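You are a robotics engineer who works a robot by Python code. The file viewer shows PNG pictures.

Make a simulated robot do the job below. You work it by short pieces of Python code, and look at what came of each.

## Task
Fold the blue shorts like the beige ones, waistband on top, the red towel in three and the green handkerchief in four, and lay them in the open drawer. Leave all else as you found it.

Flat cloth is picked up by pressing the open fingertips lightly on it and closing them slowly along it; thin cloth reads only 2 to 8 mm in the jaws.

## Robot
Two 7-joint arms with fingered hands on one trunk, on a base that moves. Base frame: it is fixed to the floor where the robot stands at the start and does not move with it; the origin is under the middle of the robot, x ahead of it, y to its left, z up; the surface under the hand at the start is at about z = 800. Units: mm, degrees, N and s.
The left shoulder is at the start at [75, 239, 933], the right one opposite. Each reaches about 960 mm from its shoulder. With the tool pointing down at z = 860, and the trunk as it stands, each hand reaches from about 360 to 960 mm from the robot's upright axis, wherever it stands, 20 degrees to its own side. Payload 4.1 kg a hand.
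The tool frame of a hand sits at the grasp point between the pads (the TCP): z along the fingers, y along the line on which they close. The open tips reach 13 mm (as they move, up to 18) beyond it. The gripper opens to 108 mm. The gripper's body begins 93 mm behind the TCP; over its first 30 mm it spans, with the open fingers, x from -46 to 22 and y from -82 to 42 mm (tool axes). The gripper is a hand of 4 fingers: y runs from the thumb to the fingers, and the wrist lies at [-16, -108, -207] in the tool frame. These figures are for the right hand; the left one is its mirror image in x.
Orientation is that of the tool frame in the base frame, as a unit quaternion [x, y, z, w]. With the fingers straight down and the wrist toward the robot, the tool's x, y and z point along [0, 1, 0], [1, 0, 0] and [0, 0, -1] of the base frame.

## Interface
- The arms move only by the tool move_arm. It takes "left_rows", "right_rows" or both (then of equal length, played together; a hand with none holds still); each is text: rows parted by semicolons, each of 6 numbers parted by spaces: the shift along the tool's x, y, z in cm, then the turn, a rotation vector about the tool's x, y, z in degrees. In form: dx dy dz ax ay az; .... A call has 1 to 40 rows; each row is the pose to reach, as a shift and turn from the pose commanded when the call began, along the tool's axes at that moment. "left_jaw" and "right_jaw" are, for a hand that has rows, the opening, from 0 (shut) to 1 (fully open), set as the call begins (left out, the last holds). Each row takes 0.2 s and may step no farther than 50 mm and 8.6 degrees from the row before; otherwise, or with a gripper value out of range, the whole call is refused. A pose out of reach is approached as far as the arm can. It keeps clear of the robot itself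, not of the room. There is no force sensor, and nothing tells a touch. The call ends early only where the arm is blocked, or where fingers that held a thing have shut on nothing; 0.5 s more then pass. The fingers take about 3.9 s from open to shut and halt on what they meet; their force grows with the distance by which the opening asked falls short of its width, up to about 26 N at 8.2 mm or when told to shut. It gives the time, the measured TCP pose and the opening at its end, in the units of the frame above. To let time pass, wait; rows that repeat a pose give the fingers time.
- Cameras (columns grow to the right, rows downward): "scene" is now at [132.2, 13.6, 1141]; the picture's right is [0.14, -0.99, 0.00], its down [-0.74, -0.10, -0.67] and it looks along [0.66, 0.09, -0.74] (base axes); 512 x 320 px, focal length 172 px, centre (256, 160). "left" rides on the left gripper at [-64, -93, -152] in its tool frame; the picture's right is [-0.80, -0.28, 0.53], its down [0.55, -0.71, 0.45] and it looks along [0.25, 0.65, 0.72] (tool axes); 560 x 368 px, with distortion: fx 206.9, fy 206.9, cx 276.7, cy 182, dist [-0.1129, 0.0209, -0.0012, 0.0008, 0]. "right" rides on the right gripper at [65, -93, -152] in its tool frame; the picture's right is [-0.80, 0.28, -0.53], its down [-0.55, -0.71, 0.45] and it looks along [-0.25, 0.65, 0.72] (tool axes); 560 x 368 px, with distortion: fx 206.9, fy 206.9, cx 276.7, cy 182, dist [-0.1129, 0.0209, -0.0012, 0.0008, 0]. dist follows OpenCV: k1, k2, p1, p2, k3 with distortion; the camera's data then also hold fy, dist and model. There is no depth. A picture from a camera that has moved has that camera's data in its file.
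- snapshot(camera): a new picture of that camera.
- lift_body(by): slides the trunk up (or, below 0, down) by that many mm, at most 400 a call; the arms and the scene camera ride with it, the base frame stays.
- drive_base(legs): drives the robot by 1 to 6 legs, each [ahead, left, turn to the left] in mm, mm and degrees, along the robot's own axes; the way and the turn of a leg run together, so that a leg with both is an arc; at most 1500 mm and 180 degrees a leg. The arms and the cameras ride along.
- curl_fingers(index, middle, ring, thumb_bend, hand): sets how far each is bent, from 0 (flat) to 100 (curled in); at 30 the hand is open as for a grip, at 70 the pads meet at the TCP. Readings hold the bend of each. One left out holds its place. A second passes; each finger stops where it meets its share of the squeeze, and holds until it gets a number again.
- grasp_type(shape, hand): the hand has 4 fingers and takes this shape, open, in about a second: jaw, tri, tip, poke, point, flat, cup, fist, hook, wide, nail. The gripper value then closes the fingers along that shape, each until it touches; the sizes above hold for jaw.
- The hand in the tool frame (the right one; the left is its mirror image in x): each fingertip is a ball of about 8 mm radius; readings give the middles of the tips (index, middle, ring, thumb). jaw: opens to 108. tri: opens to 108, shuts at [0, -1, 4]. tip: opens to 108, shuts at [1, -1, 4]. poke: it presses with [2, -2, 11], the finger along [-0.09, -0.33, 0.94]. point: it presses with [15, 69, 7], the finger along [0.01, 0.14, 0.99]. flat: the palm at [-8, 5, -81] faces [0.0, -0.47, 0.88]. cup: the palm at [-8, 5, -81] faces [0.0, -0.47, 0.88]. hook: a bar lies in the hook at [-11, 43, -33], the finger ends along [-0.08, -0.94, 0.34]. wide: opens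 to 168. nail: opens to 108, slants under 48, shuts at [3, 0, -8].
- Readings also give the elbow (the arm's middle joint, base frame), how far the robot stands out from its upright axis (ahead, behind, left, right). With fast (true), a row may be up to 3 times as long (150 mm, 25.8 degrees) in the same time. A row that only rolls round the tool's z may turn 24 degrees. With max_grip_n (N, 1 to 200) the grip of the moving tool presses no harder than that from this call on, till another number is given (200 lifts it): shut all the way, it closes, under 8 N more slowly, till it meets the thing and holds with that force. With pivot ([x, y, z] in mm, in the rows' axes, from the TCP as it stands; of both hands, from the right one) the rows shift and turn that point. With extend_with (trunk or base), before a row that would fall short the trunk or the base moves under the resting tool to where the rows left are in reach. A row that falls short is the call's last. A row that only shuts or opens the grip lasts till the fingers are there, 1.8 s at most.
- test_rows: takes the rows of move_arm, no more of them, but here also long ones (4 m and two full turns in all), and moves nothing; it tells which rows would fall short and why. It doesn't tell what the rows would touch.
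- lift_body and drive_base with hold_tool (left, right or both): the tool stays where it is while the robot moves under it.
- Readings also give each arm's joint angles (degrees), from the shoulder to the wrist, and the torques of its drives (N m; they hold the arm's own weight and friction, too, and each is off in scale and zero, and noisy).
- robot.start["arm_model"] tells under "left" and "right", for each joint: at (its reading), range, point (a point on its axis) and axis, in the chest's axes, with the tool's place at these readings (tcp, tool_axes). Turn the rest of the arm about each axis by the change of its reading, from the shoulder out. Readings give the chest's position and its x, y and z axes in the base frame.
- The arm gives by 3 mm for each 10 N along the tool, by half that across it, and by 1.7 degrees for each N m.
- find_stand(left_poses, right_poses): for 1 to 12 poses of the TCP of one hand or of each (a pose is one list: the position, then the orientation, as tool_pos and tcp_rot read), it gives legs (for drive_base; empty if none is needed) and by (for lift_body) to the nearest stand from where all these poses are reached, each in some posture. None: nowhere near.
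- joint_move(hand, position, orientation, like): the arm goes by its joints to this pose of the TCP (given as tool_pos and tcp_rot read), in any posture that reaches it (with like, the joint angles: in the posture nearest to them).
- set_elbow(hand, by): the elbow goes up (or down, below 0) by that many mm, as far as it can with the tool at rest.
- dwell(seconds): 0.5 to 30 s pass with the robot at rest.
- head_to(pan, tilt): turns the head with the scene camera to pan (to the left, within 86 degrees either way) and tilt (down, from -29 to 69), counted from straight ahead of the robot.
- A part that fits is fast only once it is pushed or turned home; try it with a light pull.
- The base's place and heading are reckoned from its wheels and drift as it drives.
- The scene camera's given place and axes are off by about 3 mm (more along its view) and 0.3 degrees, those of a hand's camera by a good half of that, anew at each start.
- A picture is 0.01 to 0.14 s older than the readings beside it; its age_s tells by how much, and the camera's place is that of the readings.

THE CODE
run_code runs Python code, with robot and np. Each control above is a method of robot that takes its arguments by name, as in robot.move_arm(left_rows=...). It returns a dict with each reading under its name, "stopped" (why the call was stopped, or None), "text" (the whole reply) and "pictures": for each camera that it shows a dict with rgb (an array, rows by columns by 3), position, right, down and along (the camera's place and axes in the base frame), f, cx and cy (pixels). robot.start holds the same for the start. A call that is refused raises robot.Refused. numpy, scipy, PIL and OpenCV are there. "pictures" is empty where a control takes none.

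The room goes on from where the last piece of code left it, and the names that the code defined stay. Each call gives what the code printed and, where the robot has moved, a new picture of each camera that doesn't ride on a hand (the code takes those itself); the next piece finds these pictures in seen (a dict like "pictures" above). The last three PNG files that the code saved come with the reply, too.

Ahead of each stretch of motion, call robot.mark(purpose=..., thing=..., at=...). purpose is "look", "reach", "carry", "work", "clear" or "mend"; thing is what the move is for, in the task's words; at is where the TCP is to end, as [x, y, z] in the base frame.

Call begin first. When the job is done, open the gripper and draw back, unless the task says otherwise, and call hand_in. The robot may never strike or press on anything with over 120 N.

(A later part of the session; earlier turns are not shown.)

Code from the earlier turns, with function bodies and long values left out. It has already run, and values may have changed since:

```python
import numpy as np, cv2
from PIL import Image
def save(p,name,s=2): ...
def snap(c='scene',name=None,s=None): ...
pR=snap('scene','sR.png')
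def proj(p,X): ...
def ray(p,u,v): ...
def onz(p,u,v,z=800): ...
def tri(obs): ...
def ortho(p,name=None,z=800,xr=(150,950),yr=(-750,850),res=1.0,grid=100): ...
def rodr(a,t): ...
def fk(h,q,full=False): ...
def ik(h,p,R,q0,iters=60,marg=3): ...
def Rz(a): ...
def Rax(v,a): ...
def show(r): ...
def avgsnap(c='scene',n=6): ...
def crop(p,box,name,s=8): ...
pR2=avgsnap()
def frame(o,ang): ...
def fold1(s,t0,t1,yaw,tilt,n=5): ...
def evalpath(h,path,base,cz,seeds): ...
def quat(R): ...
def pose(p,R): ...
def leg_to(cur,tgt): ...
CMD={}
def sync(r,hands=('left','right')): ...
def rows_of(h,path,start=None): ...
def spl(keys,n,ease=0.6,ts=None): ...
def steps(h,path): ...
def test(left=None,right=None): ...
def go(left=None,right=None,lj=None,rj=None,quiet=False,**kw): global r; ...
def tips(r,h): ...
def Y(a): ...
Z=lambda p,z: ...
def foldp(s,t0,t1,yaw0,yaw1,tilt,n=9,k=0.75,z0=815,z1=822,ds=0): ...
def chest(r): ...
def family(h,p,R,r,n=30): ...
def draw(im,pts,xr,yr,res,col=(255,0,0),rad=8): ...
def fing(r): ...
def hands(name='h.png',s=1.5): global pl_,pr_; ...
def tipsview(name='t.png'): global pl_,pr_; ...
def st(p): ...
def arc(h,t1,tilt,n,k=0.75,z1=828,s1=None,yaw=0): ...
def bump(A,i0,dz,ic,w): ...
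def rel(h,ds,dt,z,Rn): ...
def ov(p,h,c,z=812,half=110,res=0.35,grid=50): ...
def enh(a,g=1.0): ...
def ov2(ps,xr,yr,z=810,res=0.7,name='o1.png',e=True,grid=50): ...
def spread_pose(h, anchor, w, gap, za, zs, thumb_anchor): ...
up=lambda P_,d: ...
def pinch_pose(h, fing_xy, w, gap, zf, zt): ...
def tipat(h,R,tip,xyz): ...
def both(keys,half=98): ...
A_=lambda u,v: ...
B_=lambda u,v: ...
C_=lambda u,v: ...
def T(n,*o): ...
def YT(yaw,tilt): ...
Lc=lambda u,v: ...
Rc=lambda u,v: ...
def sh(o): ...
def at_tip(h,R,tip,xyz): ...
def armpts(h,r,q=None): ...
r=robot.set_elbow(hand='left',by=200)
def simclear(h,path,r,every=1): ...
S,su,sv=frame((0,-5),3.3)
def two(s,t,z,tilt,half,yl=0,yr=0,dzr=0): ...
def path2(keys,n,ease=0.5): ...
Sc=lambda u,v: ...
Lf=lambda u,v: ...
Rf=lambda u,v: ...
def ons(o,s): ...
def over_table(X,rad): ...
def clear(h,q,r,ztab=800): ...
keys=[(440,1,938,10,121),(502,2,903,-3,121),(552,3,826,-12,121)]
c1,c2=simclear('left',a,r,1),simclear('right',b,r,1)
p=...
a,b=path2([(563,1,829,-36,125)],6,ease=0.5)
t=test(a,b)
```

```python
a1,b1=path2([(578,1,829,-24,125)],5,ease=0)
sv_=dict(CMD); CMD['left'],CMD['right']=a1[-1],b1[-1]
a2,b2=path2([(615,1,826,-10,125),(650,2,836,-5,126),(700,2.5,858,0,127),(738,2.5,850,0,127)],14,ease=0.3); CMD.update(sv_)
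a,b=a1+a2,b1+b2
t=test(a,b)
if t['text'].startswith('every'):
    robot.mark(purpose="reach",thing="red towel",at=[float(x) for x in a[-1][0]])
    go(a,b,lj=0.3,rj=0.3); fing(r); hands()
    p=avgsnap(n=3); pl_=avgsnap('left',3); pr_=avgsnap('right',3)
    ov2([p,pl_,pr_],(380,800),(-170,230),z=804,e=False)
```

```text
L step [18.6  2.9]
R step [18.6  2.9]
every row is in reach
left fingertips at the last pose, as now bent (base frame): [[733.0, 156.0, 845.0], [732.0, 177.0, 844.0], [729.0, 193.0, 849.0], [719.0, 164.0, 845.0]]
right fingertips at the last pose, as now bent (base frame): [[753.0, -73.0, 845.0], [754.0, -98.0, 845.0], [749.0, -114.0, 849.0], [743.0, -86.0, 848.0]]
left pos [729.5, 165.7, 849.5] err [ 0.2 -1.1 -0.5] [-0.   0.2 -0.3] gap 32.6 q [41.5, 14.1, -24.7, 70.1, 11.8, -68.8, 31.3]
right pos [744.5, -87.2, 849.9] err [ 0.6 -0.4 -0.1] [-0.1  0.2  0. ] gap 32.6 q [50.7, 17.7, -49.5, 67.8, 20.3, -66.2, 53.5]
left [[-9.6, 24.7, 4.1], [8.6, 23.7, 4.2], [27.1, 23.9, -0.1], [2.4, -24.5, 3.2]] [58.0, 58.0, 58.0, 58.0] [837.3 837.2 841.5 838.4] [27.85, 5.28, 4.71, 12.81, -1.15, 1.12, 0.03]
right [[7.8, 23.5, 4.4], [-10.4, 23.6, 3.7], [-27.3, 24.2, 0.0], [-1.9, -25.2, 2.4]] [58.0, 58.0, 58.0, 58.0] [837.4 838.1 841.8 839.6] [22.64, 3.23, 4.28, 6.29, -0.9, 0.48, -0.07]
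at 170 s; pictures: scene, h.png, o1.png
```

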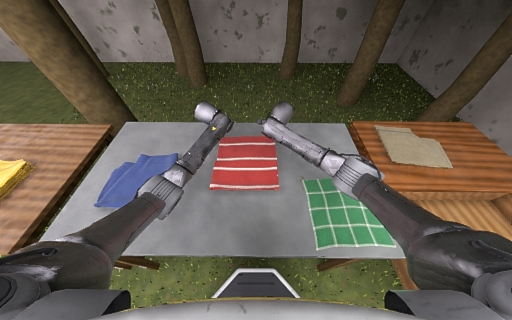

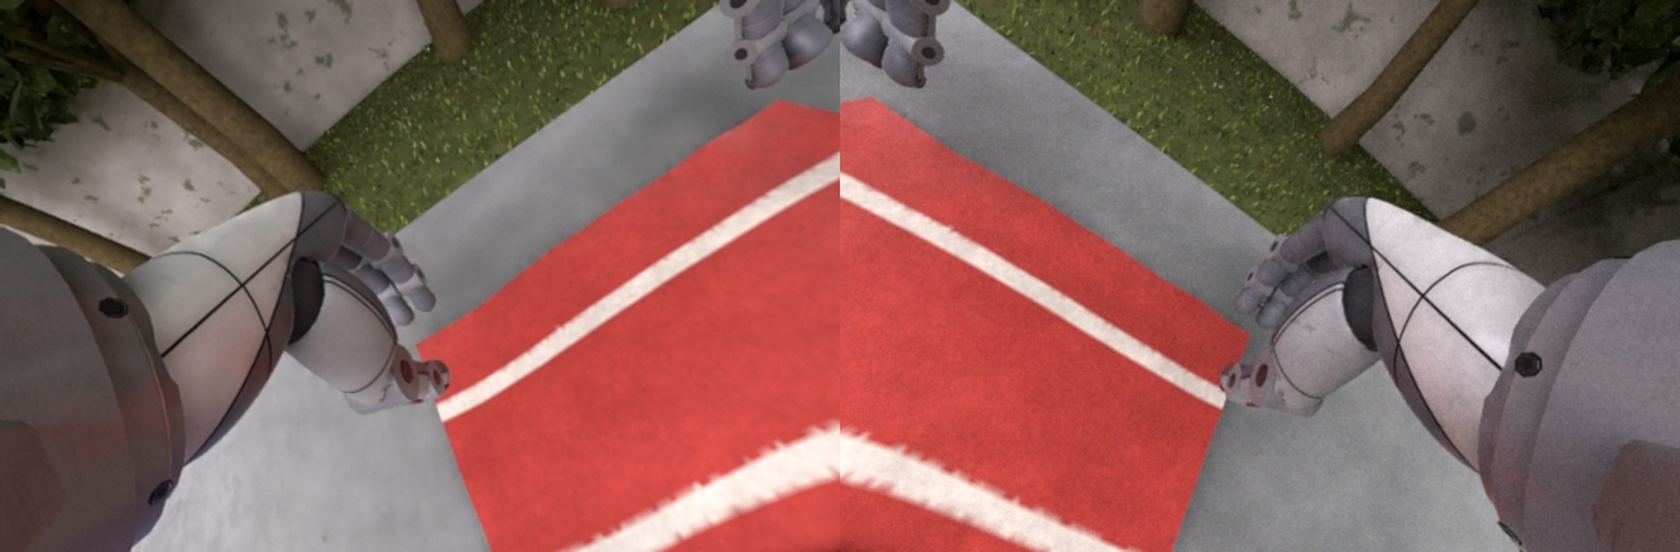

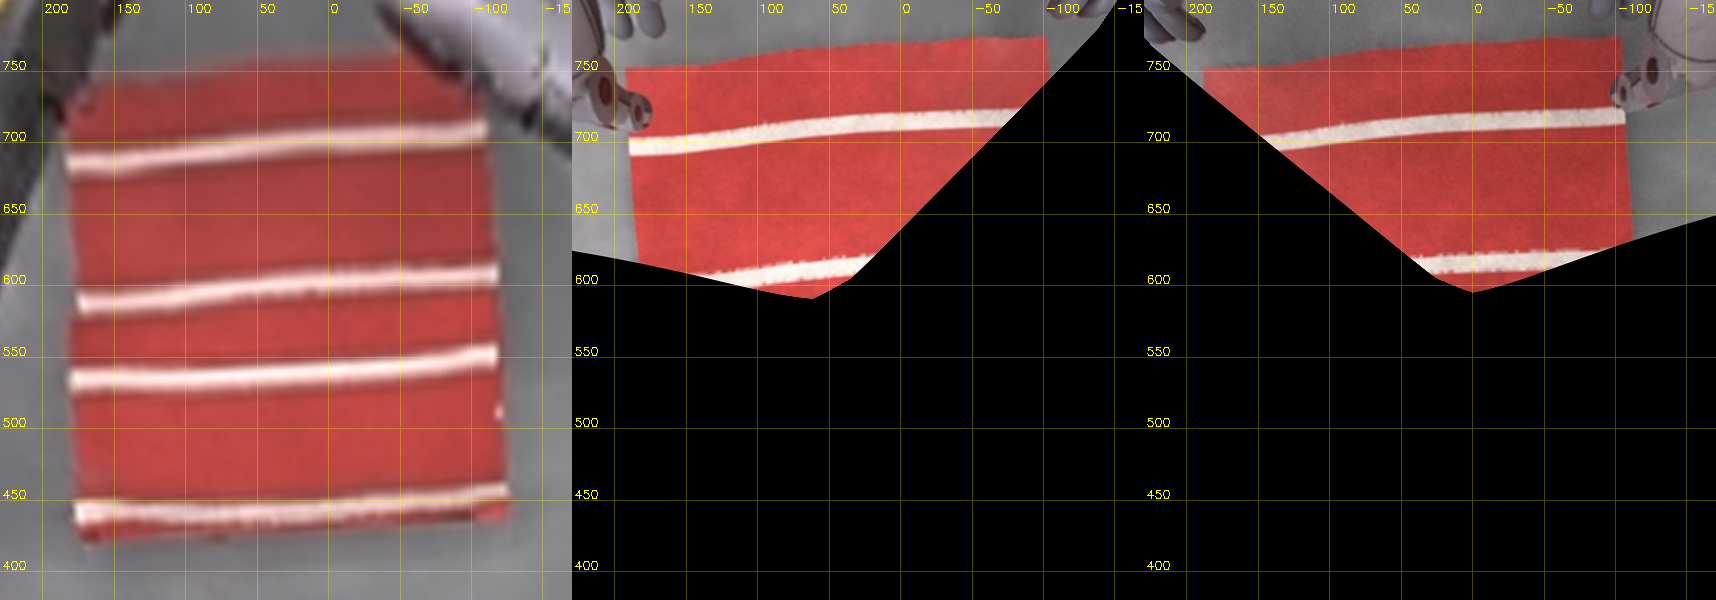

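```python
gL=np.array([725.5,167.5,811.2]); gR=np.array([746.3,-82,811.2]); Rg=YT(3.3,1)
robot.mark(purpose="work",thing="red towel",at=[float(x) for x in gL])
go(spl([CMD['left'],(gL,Rg)],6,ease=1),spl([CMD['right'],(gR,Rg)],6,ease=1)); fing(r)
a=spl([CMD['left'],(gL-11*su,Rg)],6,ease=0); b=spl([CMD['right'],(gR-11*su,Rg)],6,ease=0)
go(a+[a[-1]]*2,b+[b[-1]]*2,lj=0,rj=0); fing(r); hands(); tipsview()
```

```text
left pos [725.7, 166.7, 813.9] err [ 0.2 -0.8  2.7] [ 0.1  0.  -0.3] gap 33.0 q [39.5, 13.1, -25.7, 66.4, 9.6, -62.6, 32.0]
right pos [746.8, -82.7, 815.4] err [ 0.5 -0.7  4.2] [-0.2  0.3  0. ] gap 33.3 q [49.9, 15.0, -50.8, 61.1, 17.8, -60.3, 54.2]
left [[-8.6, 22.7, 3.6], [8.6, 23.7, 4.2], [27.1, 23.9, -0.1], [0.3, -23.9, 3.1]] [58.0, 58.0, 58.0, 58.0] [802.7 802.1 806.5 802.4] [24.03, 1.68, 2.83, 9.3, -0.25, 0.3, -0.09]
right [[7.8, 23.5, 4.4], [-10.4, 23.6, 3.7], [-27.3, 24.2, 0.0], [-1.9, -25.2, 2.4]] [58.0, 58.0, 58.0, 58.0] [803.2 804.  807.8 804.7] [17.81, -0.07, 1.62, 4.18, 0.37, 0.3, -0.08]
left pos [714.9, 165.1, 814.2] err [ 0.4 -1.8  3. ] [-0.  -0.1 -0.4] gap 0.0 q [38.0, 13.9, -26.7, 69.6, 9.6, -63.9, 33.1]
right pos [734.9, -83.0, 815.5] err [-0.4 -0.4  4.3] [-0.1  0.3  0.1] gap 0.0 q [48.1, 15.9, -50.6, 64.9, 16.5, -61.9, 55.0]
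left [[-9.2, 3.0, 5.8], [8.9, 3.3, 5.5], [26.6, 0.4, 0.2], [0.1, -12.8, 3.1]] [70.0, 71.0, 72.0, 67.0] [800.5 800.8 806.  802.8] [22.54, 2.71, 3.34, 8.52, -0.36, 0.07, -0.08]
right [[9.0, 2.8, 4.6], [-10.3, 5.1, 3.7], [-26.4, 0.4, 0.4], [-0.4, -11.2, 3.5]] [70.0, 71.0, 72.0, 68.0] [802.9 803.9 807.2 803.9] [16.92, 1.94, 2.23, 3.16, 0.07, 0.1, -0.16]
at 174 s; pictures: scene, h.png, t.png
```

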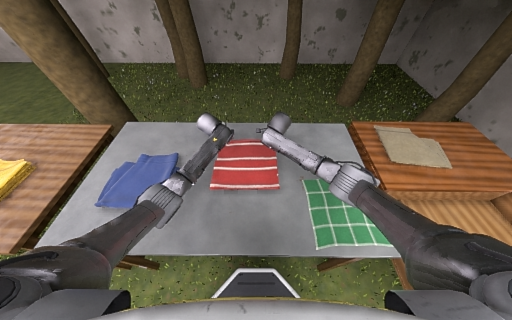

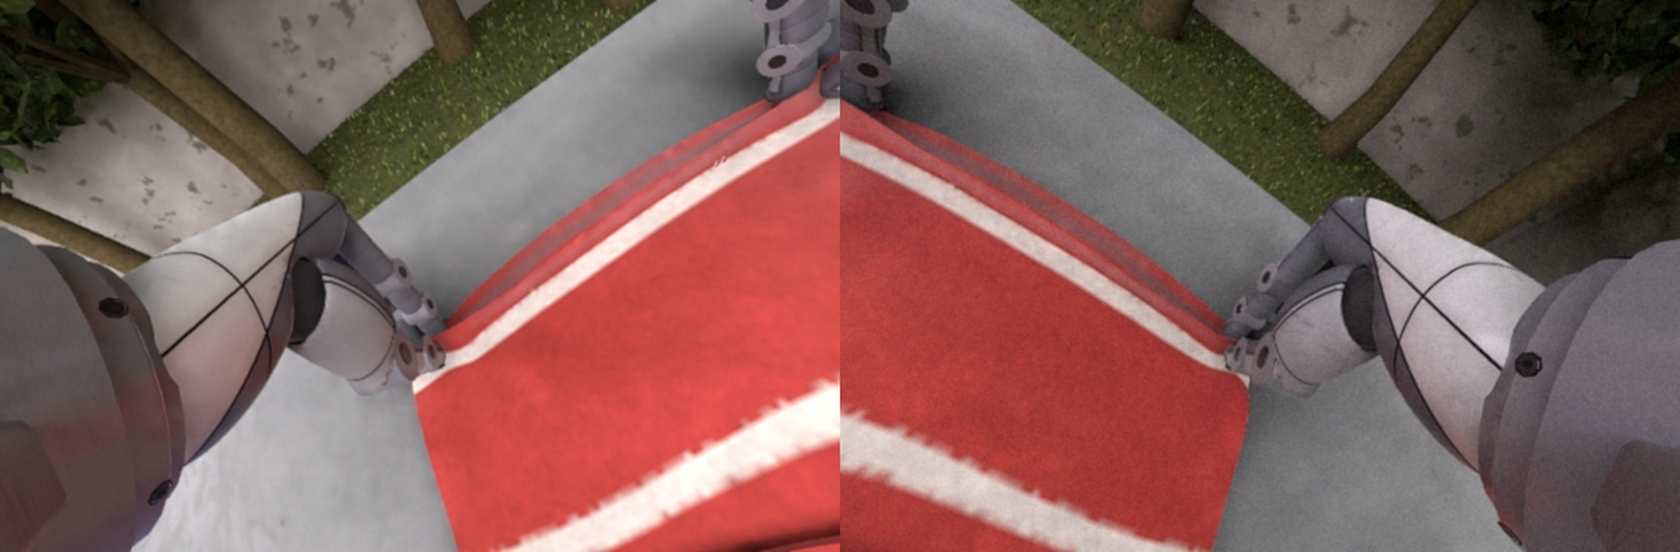

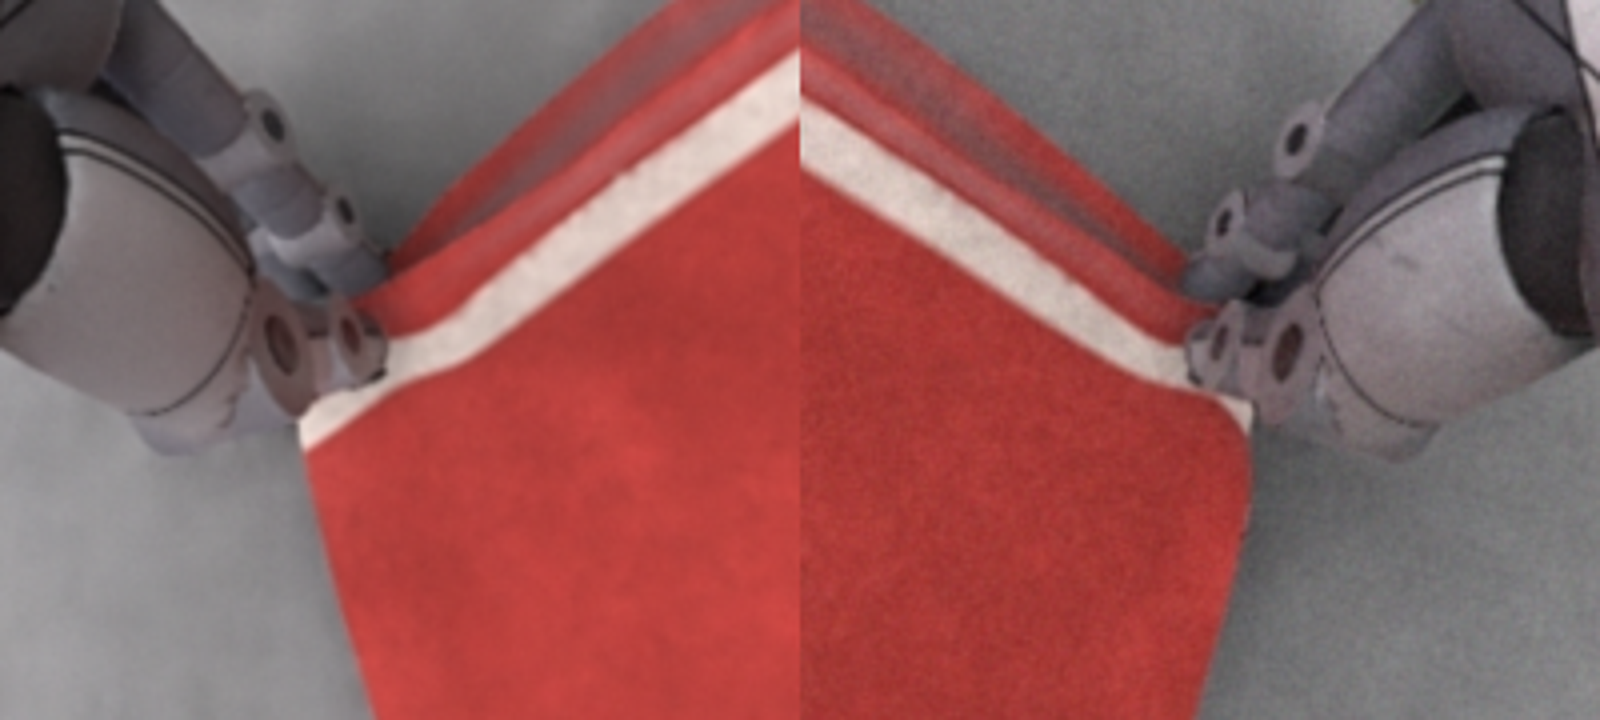

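```python
def arc2(s1,z1,tilt0,tilt1,H,n,dt=(0,0)):
    out=[]
    for h,d in zip(('left','right'),dt):
        p0,Rr=CMD[h]; s0,t0=st(p0); o=[]
        for i in range(1,n+1):
            k=i/n; k=0.6*k+0.4*(0.5-0.5*np.cos(np.pi*k))
            s=(s0+s1)/2+(s0-s1)/2*np.cos(np.pi*k); z=p0[2]+(z1-p0[2])*k+H*np.sin(np.pi*k)
            o.append((S(s,t0+d*k,z),YT(3.3,tilt0+(tilt1-tilt0)*k)))
        out.append(o)
    return out
print(st(CMD['left'][0]),st(CMD['right'][0]))
a,b=arc2(495,833,1,34,88,20,dt=(0,-1))
t=test(a,b); c1,c2=simclear('left',a,r,1),simclear('right',b,r,1); print(c1,c2)
if t['text'].startswith('every'):
    robot.mark(purpose="work",thing="red towel",at=[float(x) for x in a[-1][0]])
    go(a[:15],b[:15]); fing(r); hands('h0.png')
    print(clear('left',np.array(r['left_joint angles']),r),clear('right',np.array(r['right_joint angles']),r))
    c1,c2=simclear('left',a[15:],r,1),simclear('right',b[15:],r,1); print(c1,c2)
```

```text
(np.float64(723.226782604003), np.float64(130.45126180675382)) (np.float64(729.6300676631625), np.float64(-119.83235319920523))
L step [22.  2.]
R step [22.6  2. ]
every row is in reach
left fingertips at the last pose, as now bent (base frame): [[493.0, 146.0, 830.0], [493.0, 161.0, 831.0], [486.0, 180.0, 832.0], [478.0, 153.0, 823.0]]
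right fingertips at the last pose, as now bent (base frame): [[505.0, -88.0, 831.0], [509.0, -107.0, 832.0], [503.0, -124.0, 833.0], [494.0, -97.0, 824.0]]
{'elbow': 30, 'fore0': 45, 'fore1': 46, 'wrist': 94, 'w7': 84} {'elbow': 47, 'fore0': 40, 'fore1': 35, 'wrist': 94, 'w7': 84}
left pos [511.0, 154.6, 881.4] err [ 0.7 -0.5 -0.7] [-0.2  0.2 -0.3] gap 0.0 q [0.9, 16.9, -31.3, 119.1, -24.2, -58.9, 42.4]
right pos [526.0, -95.6, 881.8] err [ 0.6 -0.1 -0.3] [ 0.1  0.4 -0.1] gap 0.0 q [20.7, 27.0, -59.9, 114.4, -29.2, -76.7, 73.7]
left [[-11.0, 5.0, 5.2], [12.8, -0.3, 3.7], [27.7, -1.0, -0.1], [-0.6, -9.1, 3.1]] [67.0, 72.0, 72.0, 70.0] [871.1 869.9 873.  866.5] [11.92, 0.27, 3.21, 13.93, -1.11, 1.13, -0.06]
right [[9.9, 3.7, 5.2], [-8.8, 5.9, 6.8], [-26.4, 0.4, 0.4], [1.0, -9.0, 3.3]] [70.0, 70.0, 72.0, 70.0] [870.8 870.4 873.6 866.8] [11.79, 0.05, 3.37, 8.32, -0.93, 0.33, -0.12]
{'elbow': 999, 'fore0': 52, 'fore1': 131, 'wrist': 169, 'w7': 153} {'elbow': 65, 'fore0': 80, 'fore1': 115, 'wrist': 169, 'w7': 153}
{'elbow': 999, 'fore0': 44, 'fore1': 47, 'wrist': 94, 'w7': 84} {'elbow': 50, 'fore0': 42, 'fore1': 35, 'wrist': 94, 'w7': 84}
at 178 s; pictures: scene, h0.png
```

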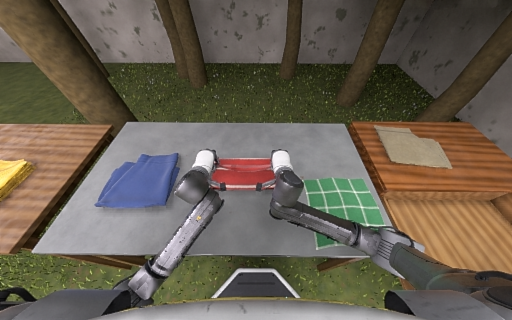

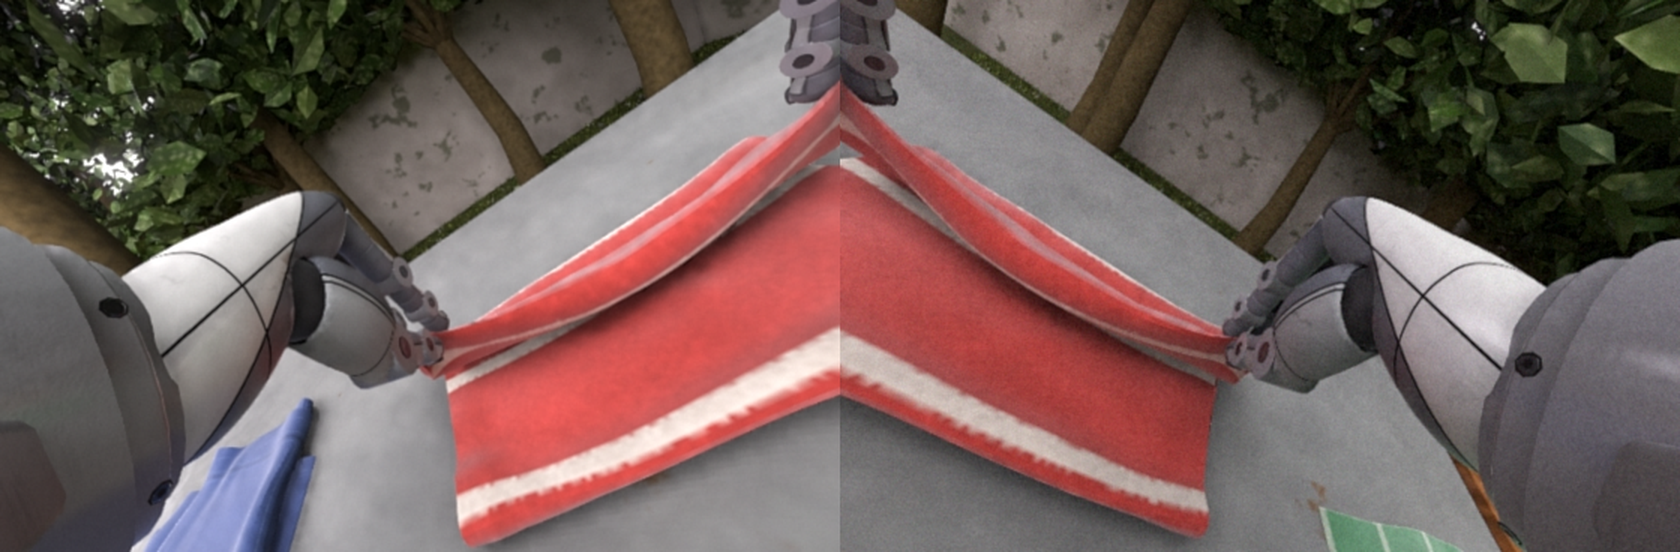

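```python
go(a[15:],b[15:]); fing(r); hands()
p=avgsnap(n=3); pl_=avgsnap('left',3); pr_=avgsnap('right',3)
ov2([p,pl_,pr_],(380,700),(-170,230),z=810,e=False)
```

```text
left pos [486.3, 152.8, 833.0] err [-0.4 -0.9  0. ] [-0.1  0.3 -0.2] gap 0.0 q [-8.7, 13.3, -29.7, 111.2, -39.9, -39.3, 50.7]
right pos [502.3, -97.4, 832.9] err [ 1.2 -0.3 -0.1] [ 0.   0.4 -0.3] gap 0.0 q [14.9, 27.6, -64.1, 106.8, -45.4, -68.9, 85.1]
left [[-11.0, 5.0, 5.2], [12.8, -0.3, 3.7], [27.7, -1.0, -0.1], [-0.6, -9.1, 3.1]] [67.0, 72.0, 72.0, 70.0] [823.5 821.7 824.5 817.4] [7.93, -0.54, 1.4, 13.8, -0.95, 0.95, 0.01]
right [[9.9, 3.7, 5.2], [-8.8, 5.9, 6.8], [-26.4, 0.4, 0.4], [1.0, -9.0, 3.3]] [70.0, 70.0, 72.0, 70.0] [822.6 822.5 824.8 817.2] [9.58, 0.12, 2.5, 8.09, -0.7, 0.09, -0.09]
at 180 s; pictures: scene, h.png, o1.png
```

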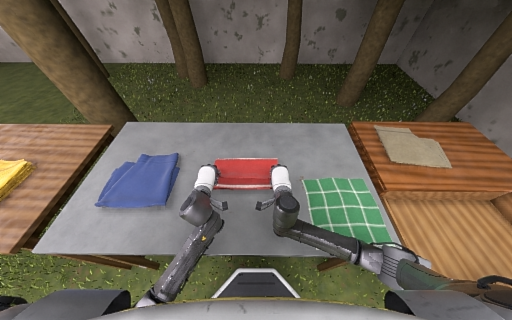

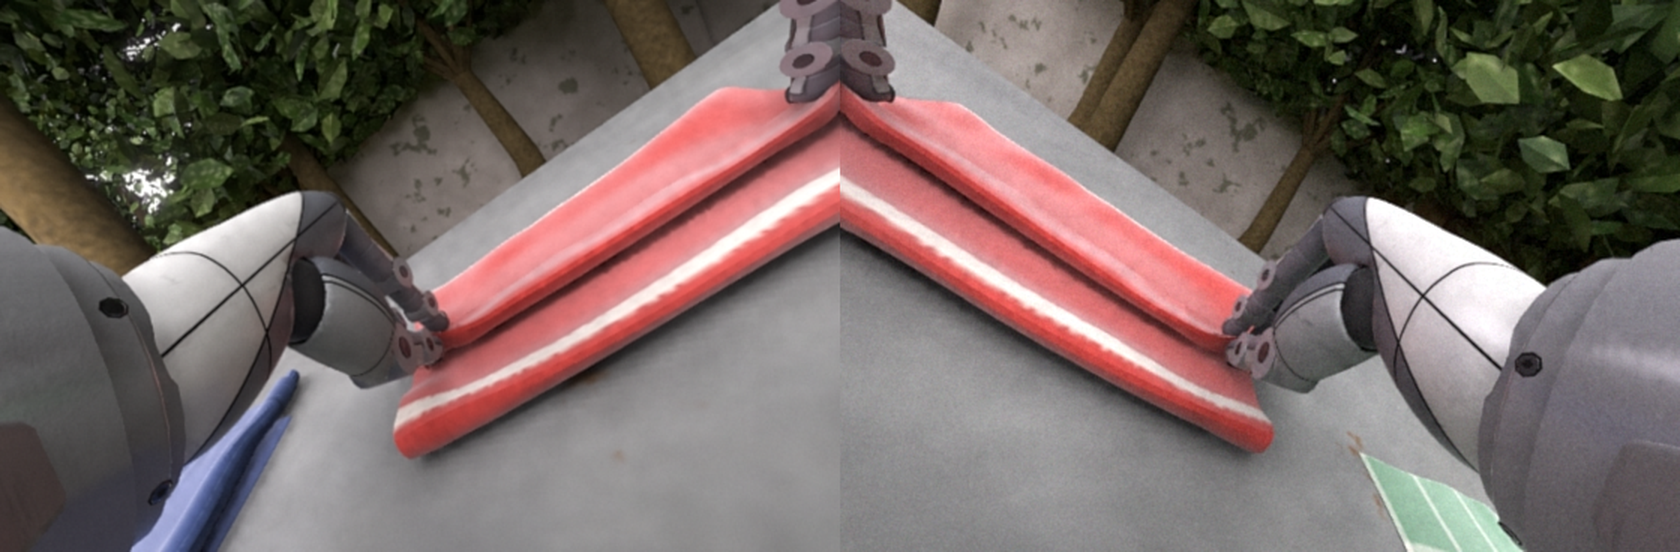

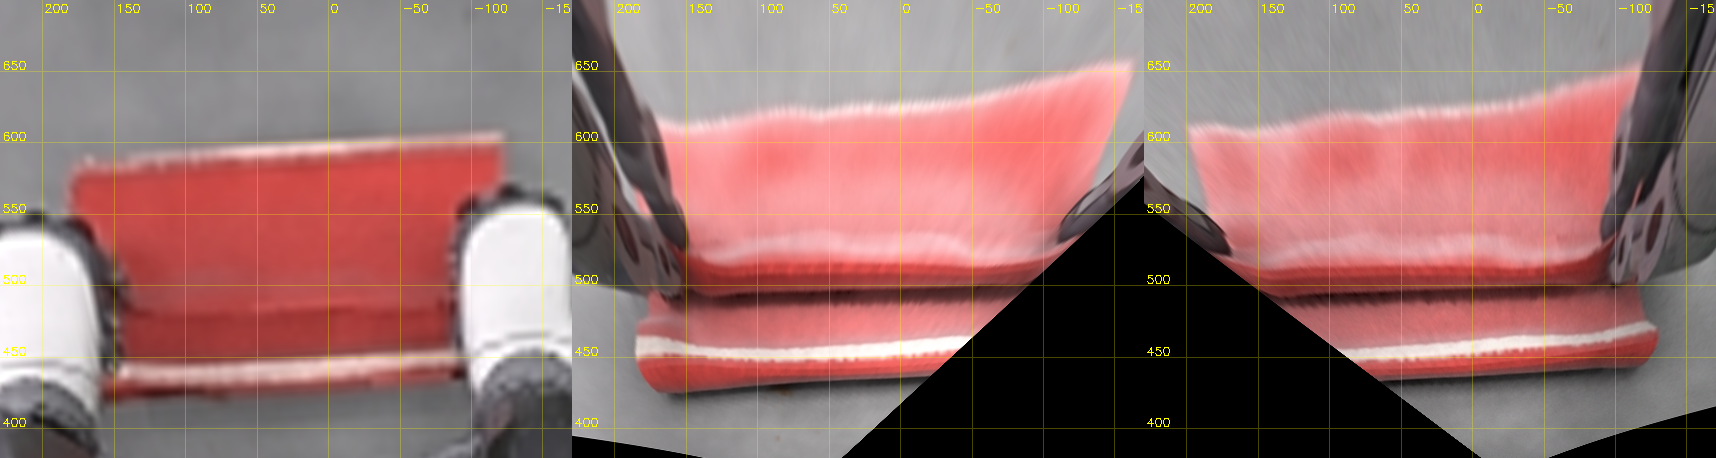

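```python
def keyp(h,keys,n,ease=0.3):
    s0,t0=st(CMD[h][0]); return [(S(s,t0+dt,z),YT(3.3,tl)) for s,dt,z,tl in keys]
out=[]
for h,sg in (('left',1),('right',-1)):
    K=keyp(h,[(478,0,833,8),(420,sg*2,830,0),(400,sg*2,870,10)],0)
    out.append(spl([CMD[h],K[0]],5,ease=0)+spl([K[0],K[1]],7,ease=0)+spl([K[1],K[2]],4,ease=0.3))
a,b=out
t=test(a,b)
if t['text'].startswith('every'):
    robot.mark(purpose="clear",thing="red towel",at=[float(x) for x in a[-1][0]])
    go(a[:12],b[:12],lj=0.3,rj=0.3); fing(r); hands()
    p=avgsnap(n=3); pl_=avgsnap('left',3); pr_=avgsnap('right',3)
    ov2([p,pl_,pr_],(380,700),(-170,230),z=812,e=False)
```

```text
L step [12.6  5.2]
R step [12.6  5.2]
every row is in reach
left fingertips at the last pose, as now bent (base frame): [[399.0, 140.0, 865.0], [392.0, 163.0, 866.0], [390.0, 177.0, 869.0], [384.0, 149.0, 865.0]]
right fingertips at the last pose, as now bent (base frame): [[411.0, -94.0, 866.0], [414.0, -113.0, 865.0], [408.0, -131.0, 870.0], [399.0, -104.0, 866.0]]
left pos [411.9, 150.7, 830.5] err [ 0.2 -0.7  0.5] [-0.2 -0.1 -0.1] gap 33.3 q [0.0, 18.1, -33.1, 127.6, -6.8, -87.2, 36.9]
right pos [427.9, -103.6, 830.1] err [ 1.5 -0.1  0.1] [ 0.1  0.2 -0.1] gap 32.6 q [17.5, 25.4, -58.3, 123.7, -5.7, -94.3, 66.0]
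left [[-7.5, 24.7, 4.0], [9.1, 23.6, 4.2], [27.7, 25.2, 0.1], [1.8, -25.3, 2.0]] [58.0, 58.0, 58.0, 57.0] [818.6 818.3 822.3 820.5] [10.53, 0.58, 2.89, 12.91, -0.98, 0.85, -0.06]
right [[8.8, 23.3, 4.3], [-9.9, 23.5, 4.1], [-27.4, 23.7, 0.3], [-2.0, -25.1, 3.6]] [59.0, 58.0, 58.0, 58.0] [817.7 817.9 821.7 818.6] [10.43, -0.24, 2.51, 8.04, -0.86, 0.32, -0.08]
at 183 s; pictures: scene, h.png, o1.png
```

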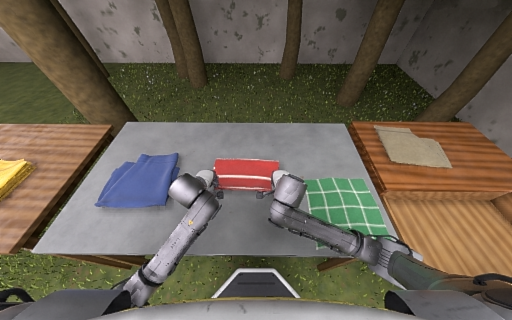

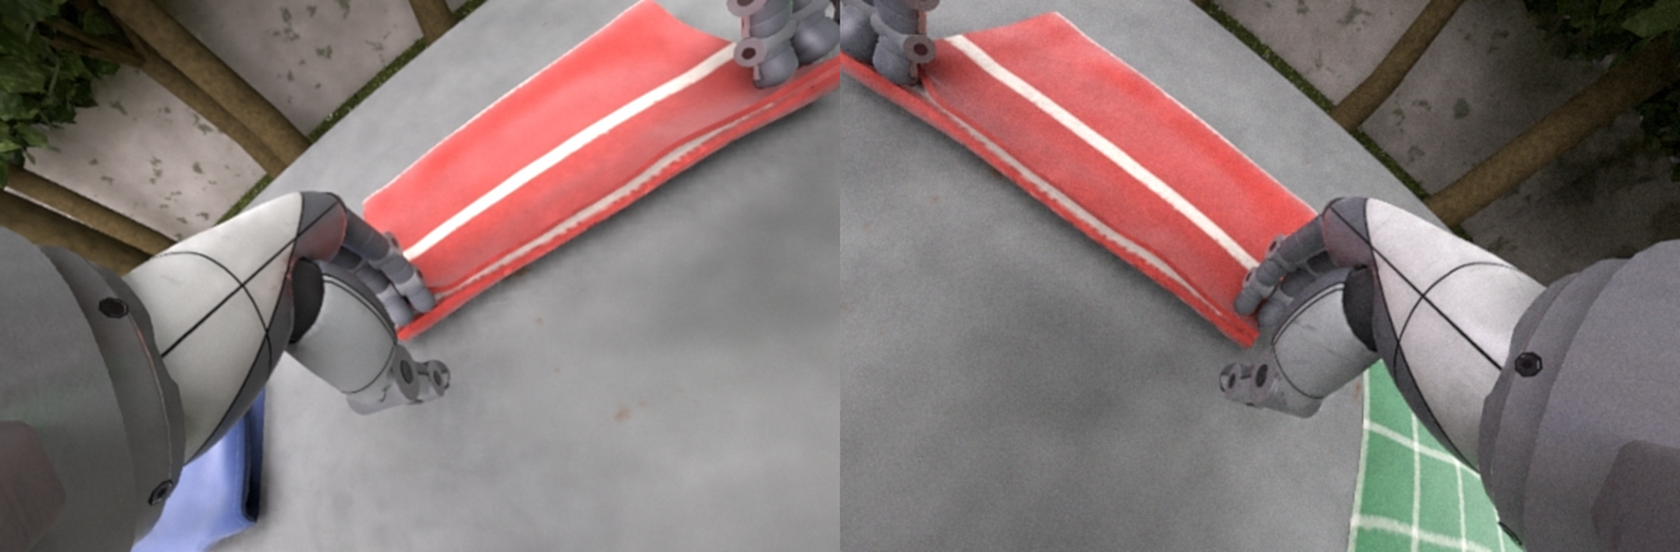

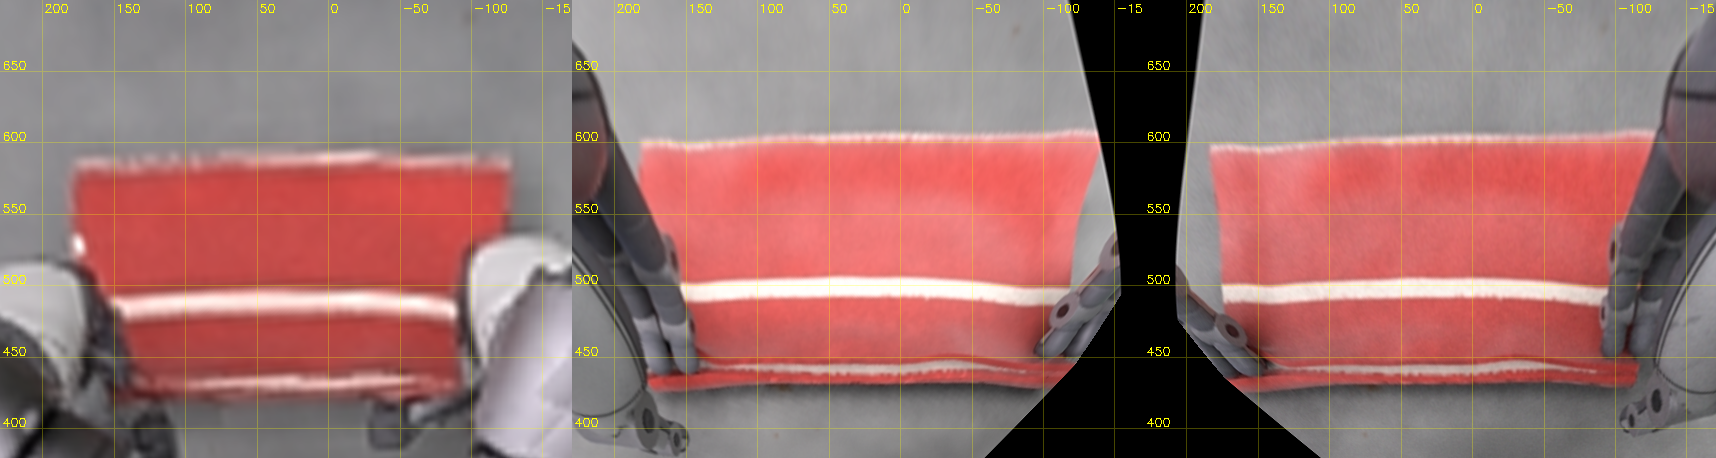

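```python
robot.mark(purpose="clear",thing="red towel",at=[405,150,890])
out=[]
for h in ('left','right'):
    s0,t0=st(CMD[h][0]); out.append(spl([CMD[h],(S(s0-6,t0,850),YT(3.3,3)),(S(s0-5,t0,895),YT(3.3,12))],6))
go(*out)
robot.mark(purpose="reach",thing="green handkerchief",at=[335,-400,895])
lg=leg_to(r['robot x, y, heading'],(-140,-350,3.3)); print(lg)
r=robot.drive_base(legs=[lg]); show(r); sync(r)
pH=avgsnap(n=4); save(pH,'s.png',3); hands()
_=ortho(pH,'o1.png',xr=(50,950),yr=(-1300,250),res=1.0)
```

```text
left pos [407.3, 150.6, 894.7] err [ 0.6 -0.5 -0.3] [-0.2  0.2 -0.2] gap 33.3 q [-2.1, 19.1, -35.3, 136.5, -15.6, -84.5, 37.5]
right pos [422.4, -103.7, 895.5] err [1.  0.  0.5] [-0.1  0.1 -0.1] gap 32.6 q [17.9, 26.1, -62.1, 131.5, -18.6, -97.6, 66.6]
[-108.42997281008357, -292.02250877000256, 0.09999999999999964]
stopped None
clock 186.9
left_tool_pos [316.6, -141.7, 894.3]
left_tcp_rot [0.684, 0.723, 0.072, 0.072]
left_finger_gap 33.3
left_joint angles [-2.0, 19.2, -35.2, 136.5, -15.6, -84.6, 37.5]
left_elbow [-82.0, 4.0, 896.0]
right_tool_pos [332.5, -396.1, 894.9]
right_tcp_rot [0.683, 0.723, 0.074, 0.072]
right_finger_gap 32.6
right_joint angles [18.0, 26.1, -62.1, 131.4, -18.5, -97.4, 66.6]
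right_elbow [89.0, -709.9, 931.0]
robot x, y, heading [-143.6, -347.7, 3.6]
chest position [-138.8, -345.4, 1263.5]
at 187 s; pictures: scene, s.png, h.png, o1.png
```

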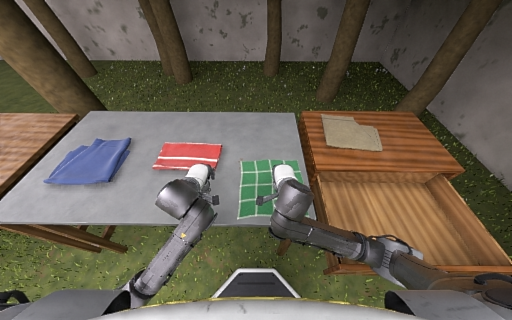

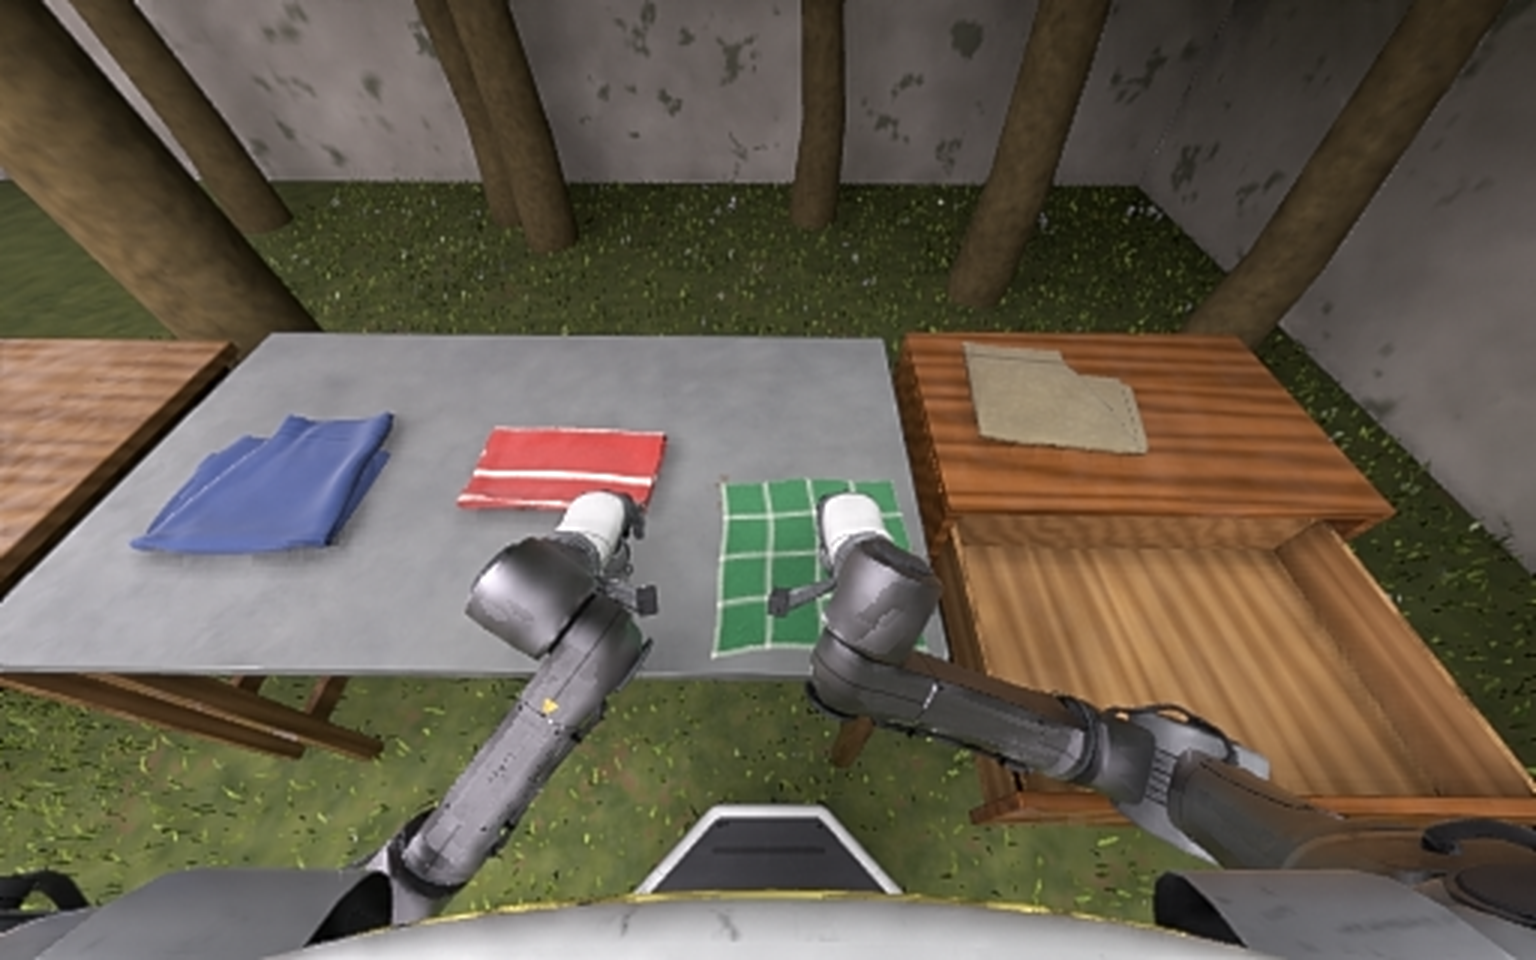

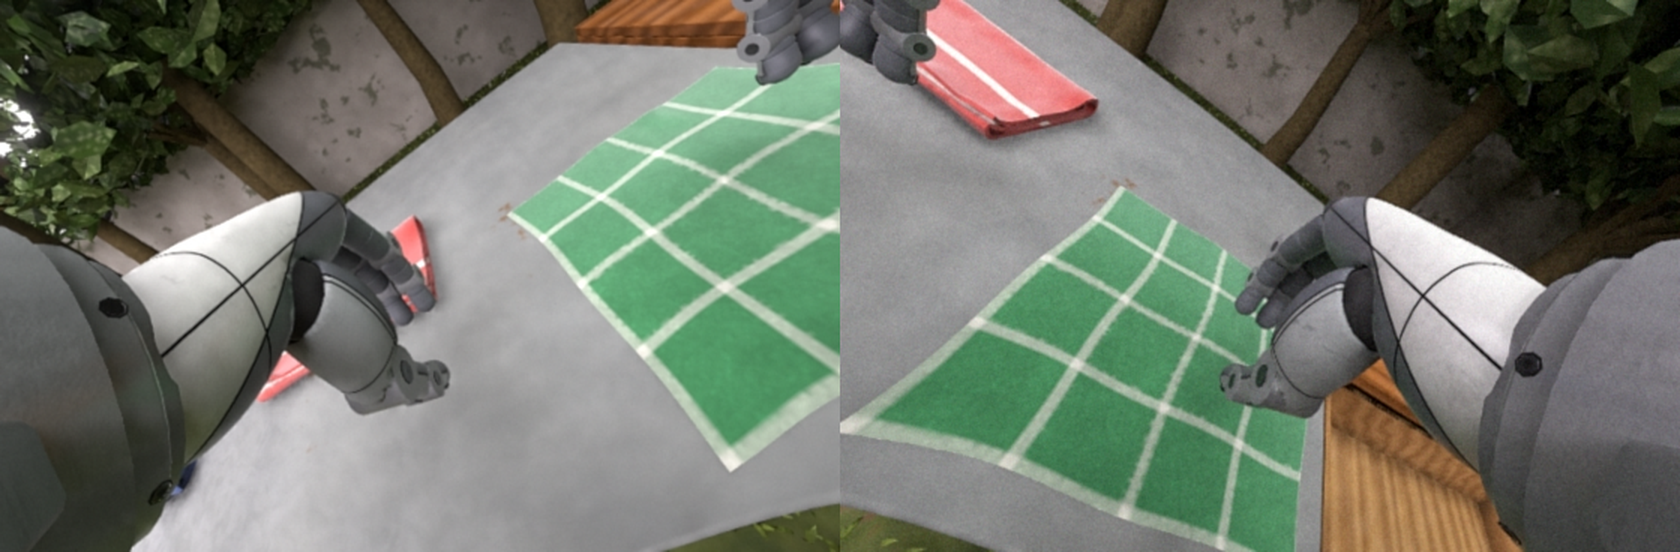

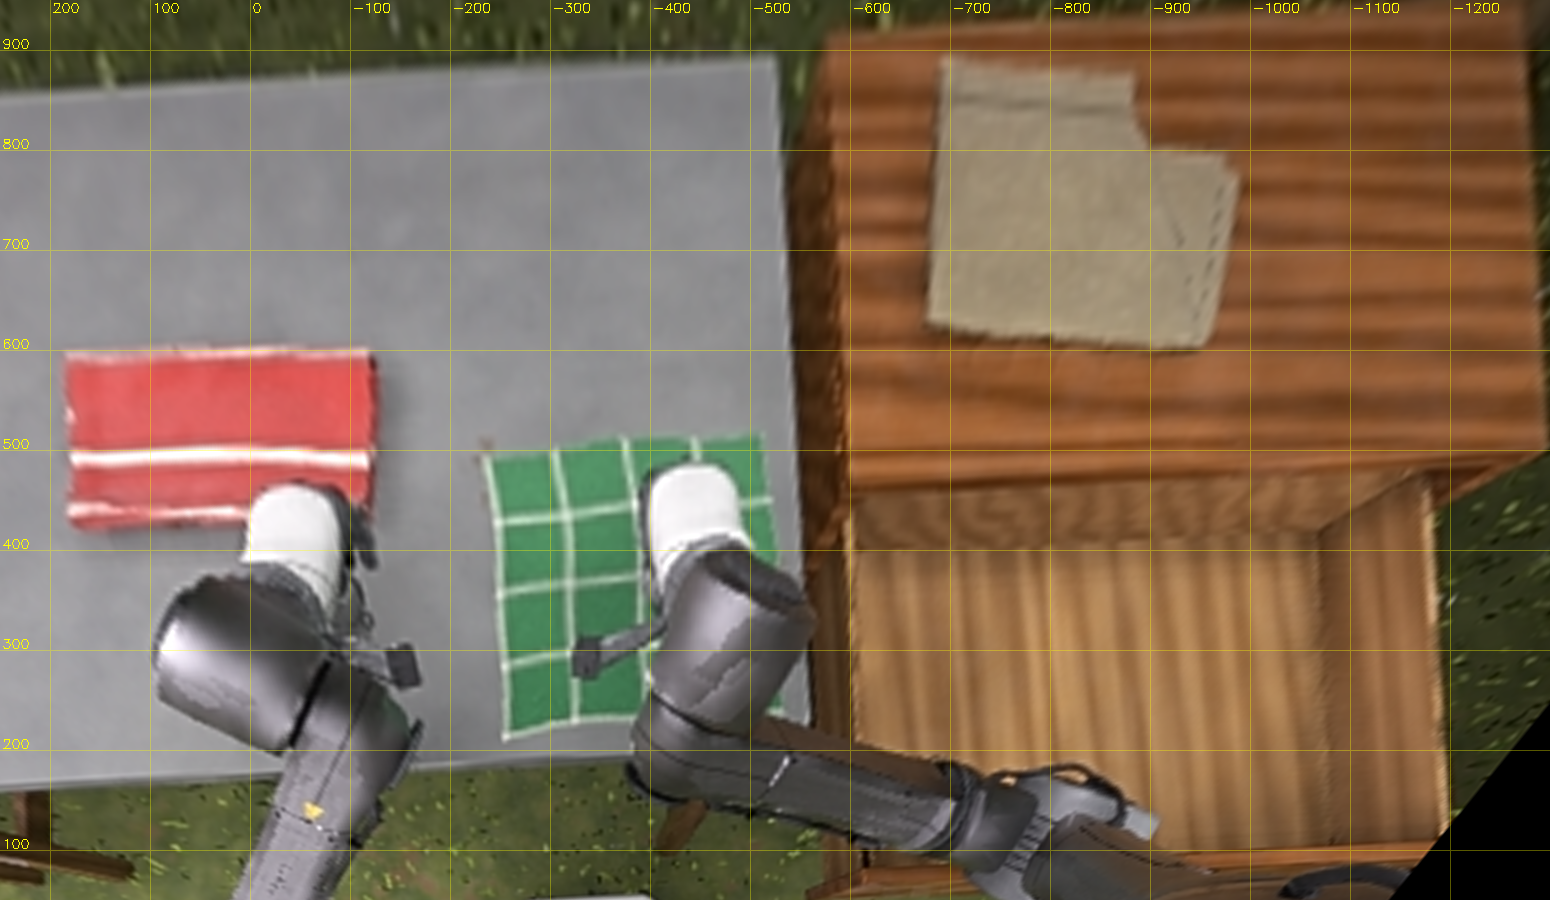

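```python
ov2([pH,pl_,pr_],(180,560),(-580,-190),z=802,e=False,res=0.68)
def sh2(p_,o): q=dict(p_); q['position']=q['position']+np.array(o); return q
# drift between stands from the handkerchief's far-left corner
for nm,pp,uv in [('pH',pH,(721/3,482/3)),('pR',pR,(461/3,526/3)),('pR2',pR2,(650/3,678/3))]: print(nm,np.round(onz(pp,*uv,802)))
o=[-6,-20,0]
T('back right top',(pH,1322/3,523/3),(sh2(pR,o),846/3,264/3),(sh2(pR2,o),968/3,428/3))
T('back right bottom',(pH,1275/3,550/3),(sh2(pR,o),838/3,308/3),(sh2(pR2,o),953/3,458/3))
T('top front right',(pH,1394/3,513/3),(sh2(pR,o),868/3,229/3),(sh2(pR2,o),988/3,401/3))
```

```text
pH [ 496. -232.  802.]
pR [ 500. -209.  802.]
pR2 [ 497. -208.  802.]
back right top [  545. -1275.   709.] 2.0
back right bottom [  565. -1296.   587.] 2.0
top front right [  524. -1320.   779.] 1.8
at 187 s; pictures: o1.png
```

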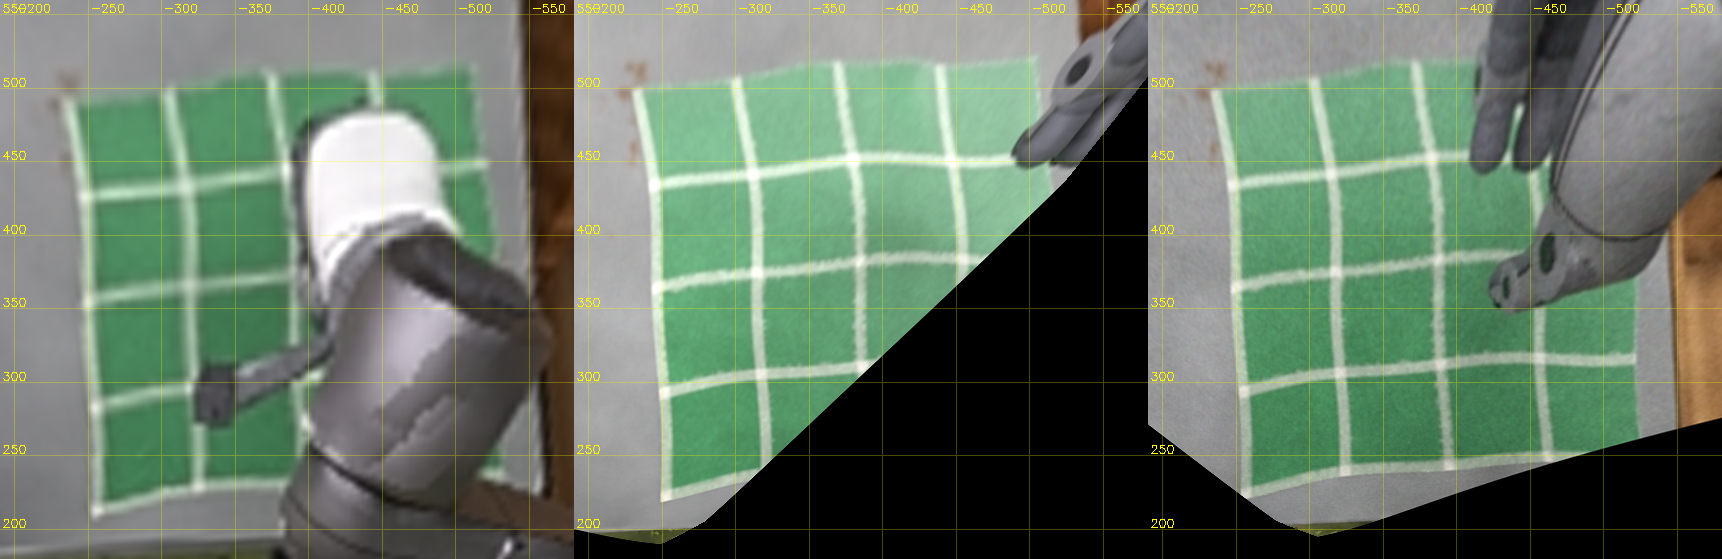

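```python
S,su,sv=frame((373,-381),5.0)
def YS(tilt,yaw=0): return YT(5.0+yaw,tilt)
gL=S(0,116,810.8); gR=S(0,-116,810.8); Rg=YS(1)
a=spl([CMD['left'],(gL+[0,5,35],Rg),(gL,Rg)],12,ease=0.8); b=spl([CMD['right'],(gR+[0,5,35],Rg),(gR,Rg)],12,ease=0.8)
t=test(a,b); print(simclear('left',a,r,2),simclear('right',b,r,2))
if t['text'].startswith('every'):
    robot.mark(purpose="reach",thing="green handkerchief",at=[float(x) for x in gL])
    go(a,b,lj=0.35,rj=0.35); fing(r)
    pl_=avgsnap('left',3); pr_=avgsnap('right',3)
    Image.fromarray(np.hstack([ov(pl_,'left',(363,-310),z=802,half=160,res=0.45),ov(pr_,'right',(383,-450),z=802,half=160,res=0.45)])).save('o1.png')
```

```text
L step [22.   1.6]
R step [19.5  1.7]
every row is in reach
left fingertips at the last pose, as now bent (base frame): [[388.0, -272.0, 807.0], [386.0, -254.0, 807.0], [385.0, -237.0, 811.0], [338.0, -266.0, 807.0]]
right fingertips at the last pose, as now bent (base frame): [[405.0, -488.0, 807.0], [407.0, -506.0, 807.0], [408.0, -523.0, 811.0], [357.0, -502.0, 807.0]]
{'elbow': 999, 'fore0': 999, 'fore1': 142, 'wrist': 166, 'w7': 130} {'elbow': 999, 'fore0': 999, 'fore1': 144, 'wrist': 166, 'w7': 130}
left pos [361.6, -267.3, 811.9] err [-1.3 -1.9  1.1] [ 0.1 -0.1 -0.1] gap 37.4 q [12.8, 12.5, -49.6, 112.9, -13.9, -89.0, 54.8]
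right pos [382.2, -498.7, 813.6] err [-0.9 -2.1  2.8] [ 0.2  0.3 -0.1] gap 36.5 q [14.1, 38.6, -49.7, 122.3, 2.5, -78.6, 61.5]
left [[-8.6, 26.0, 3.5], [10.5, 26.1, 4.3], [28.3, 27.9, 0.1], [2.2, -27.0, 3.8]] [56.0, 56.0, 56.0, 56.0] [800.9 800.1 804.4 799.6] [13.76, -3.85, 3.54, 11.49, -1.06, 0.6, -0.01]
right [[7.7, 25.6, 5.1], [-9.5, 27.6, 3.8], [-27.2, 27.3, 0.5], [-1.5, -27.1, 3.0]] [56.0, 56.0, 56.0, 56.0] [800.9 802.1 805.4 802.2] [7.88, 4.99, 2.06, 4.92, -0.03, 0.04, -0.15]
at 190 s; pictures: scene, o1.png
```

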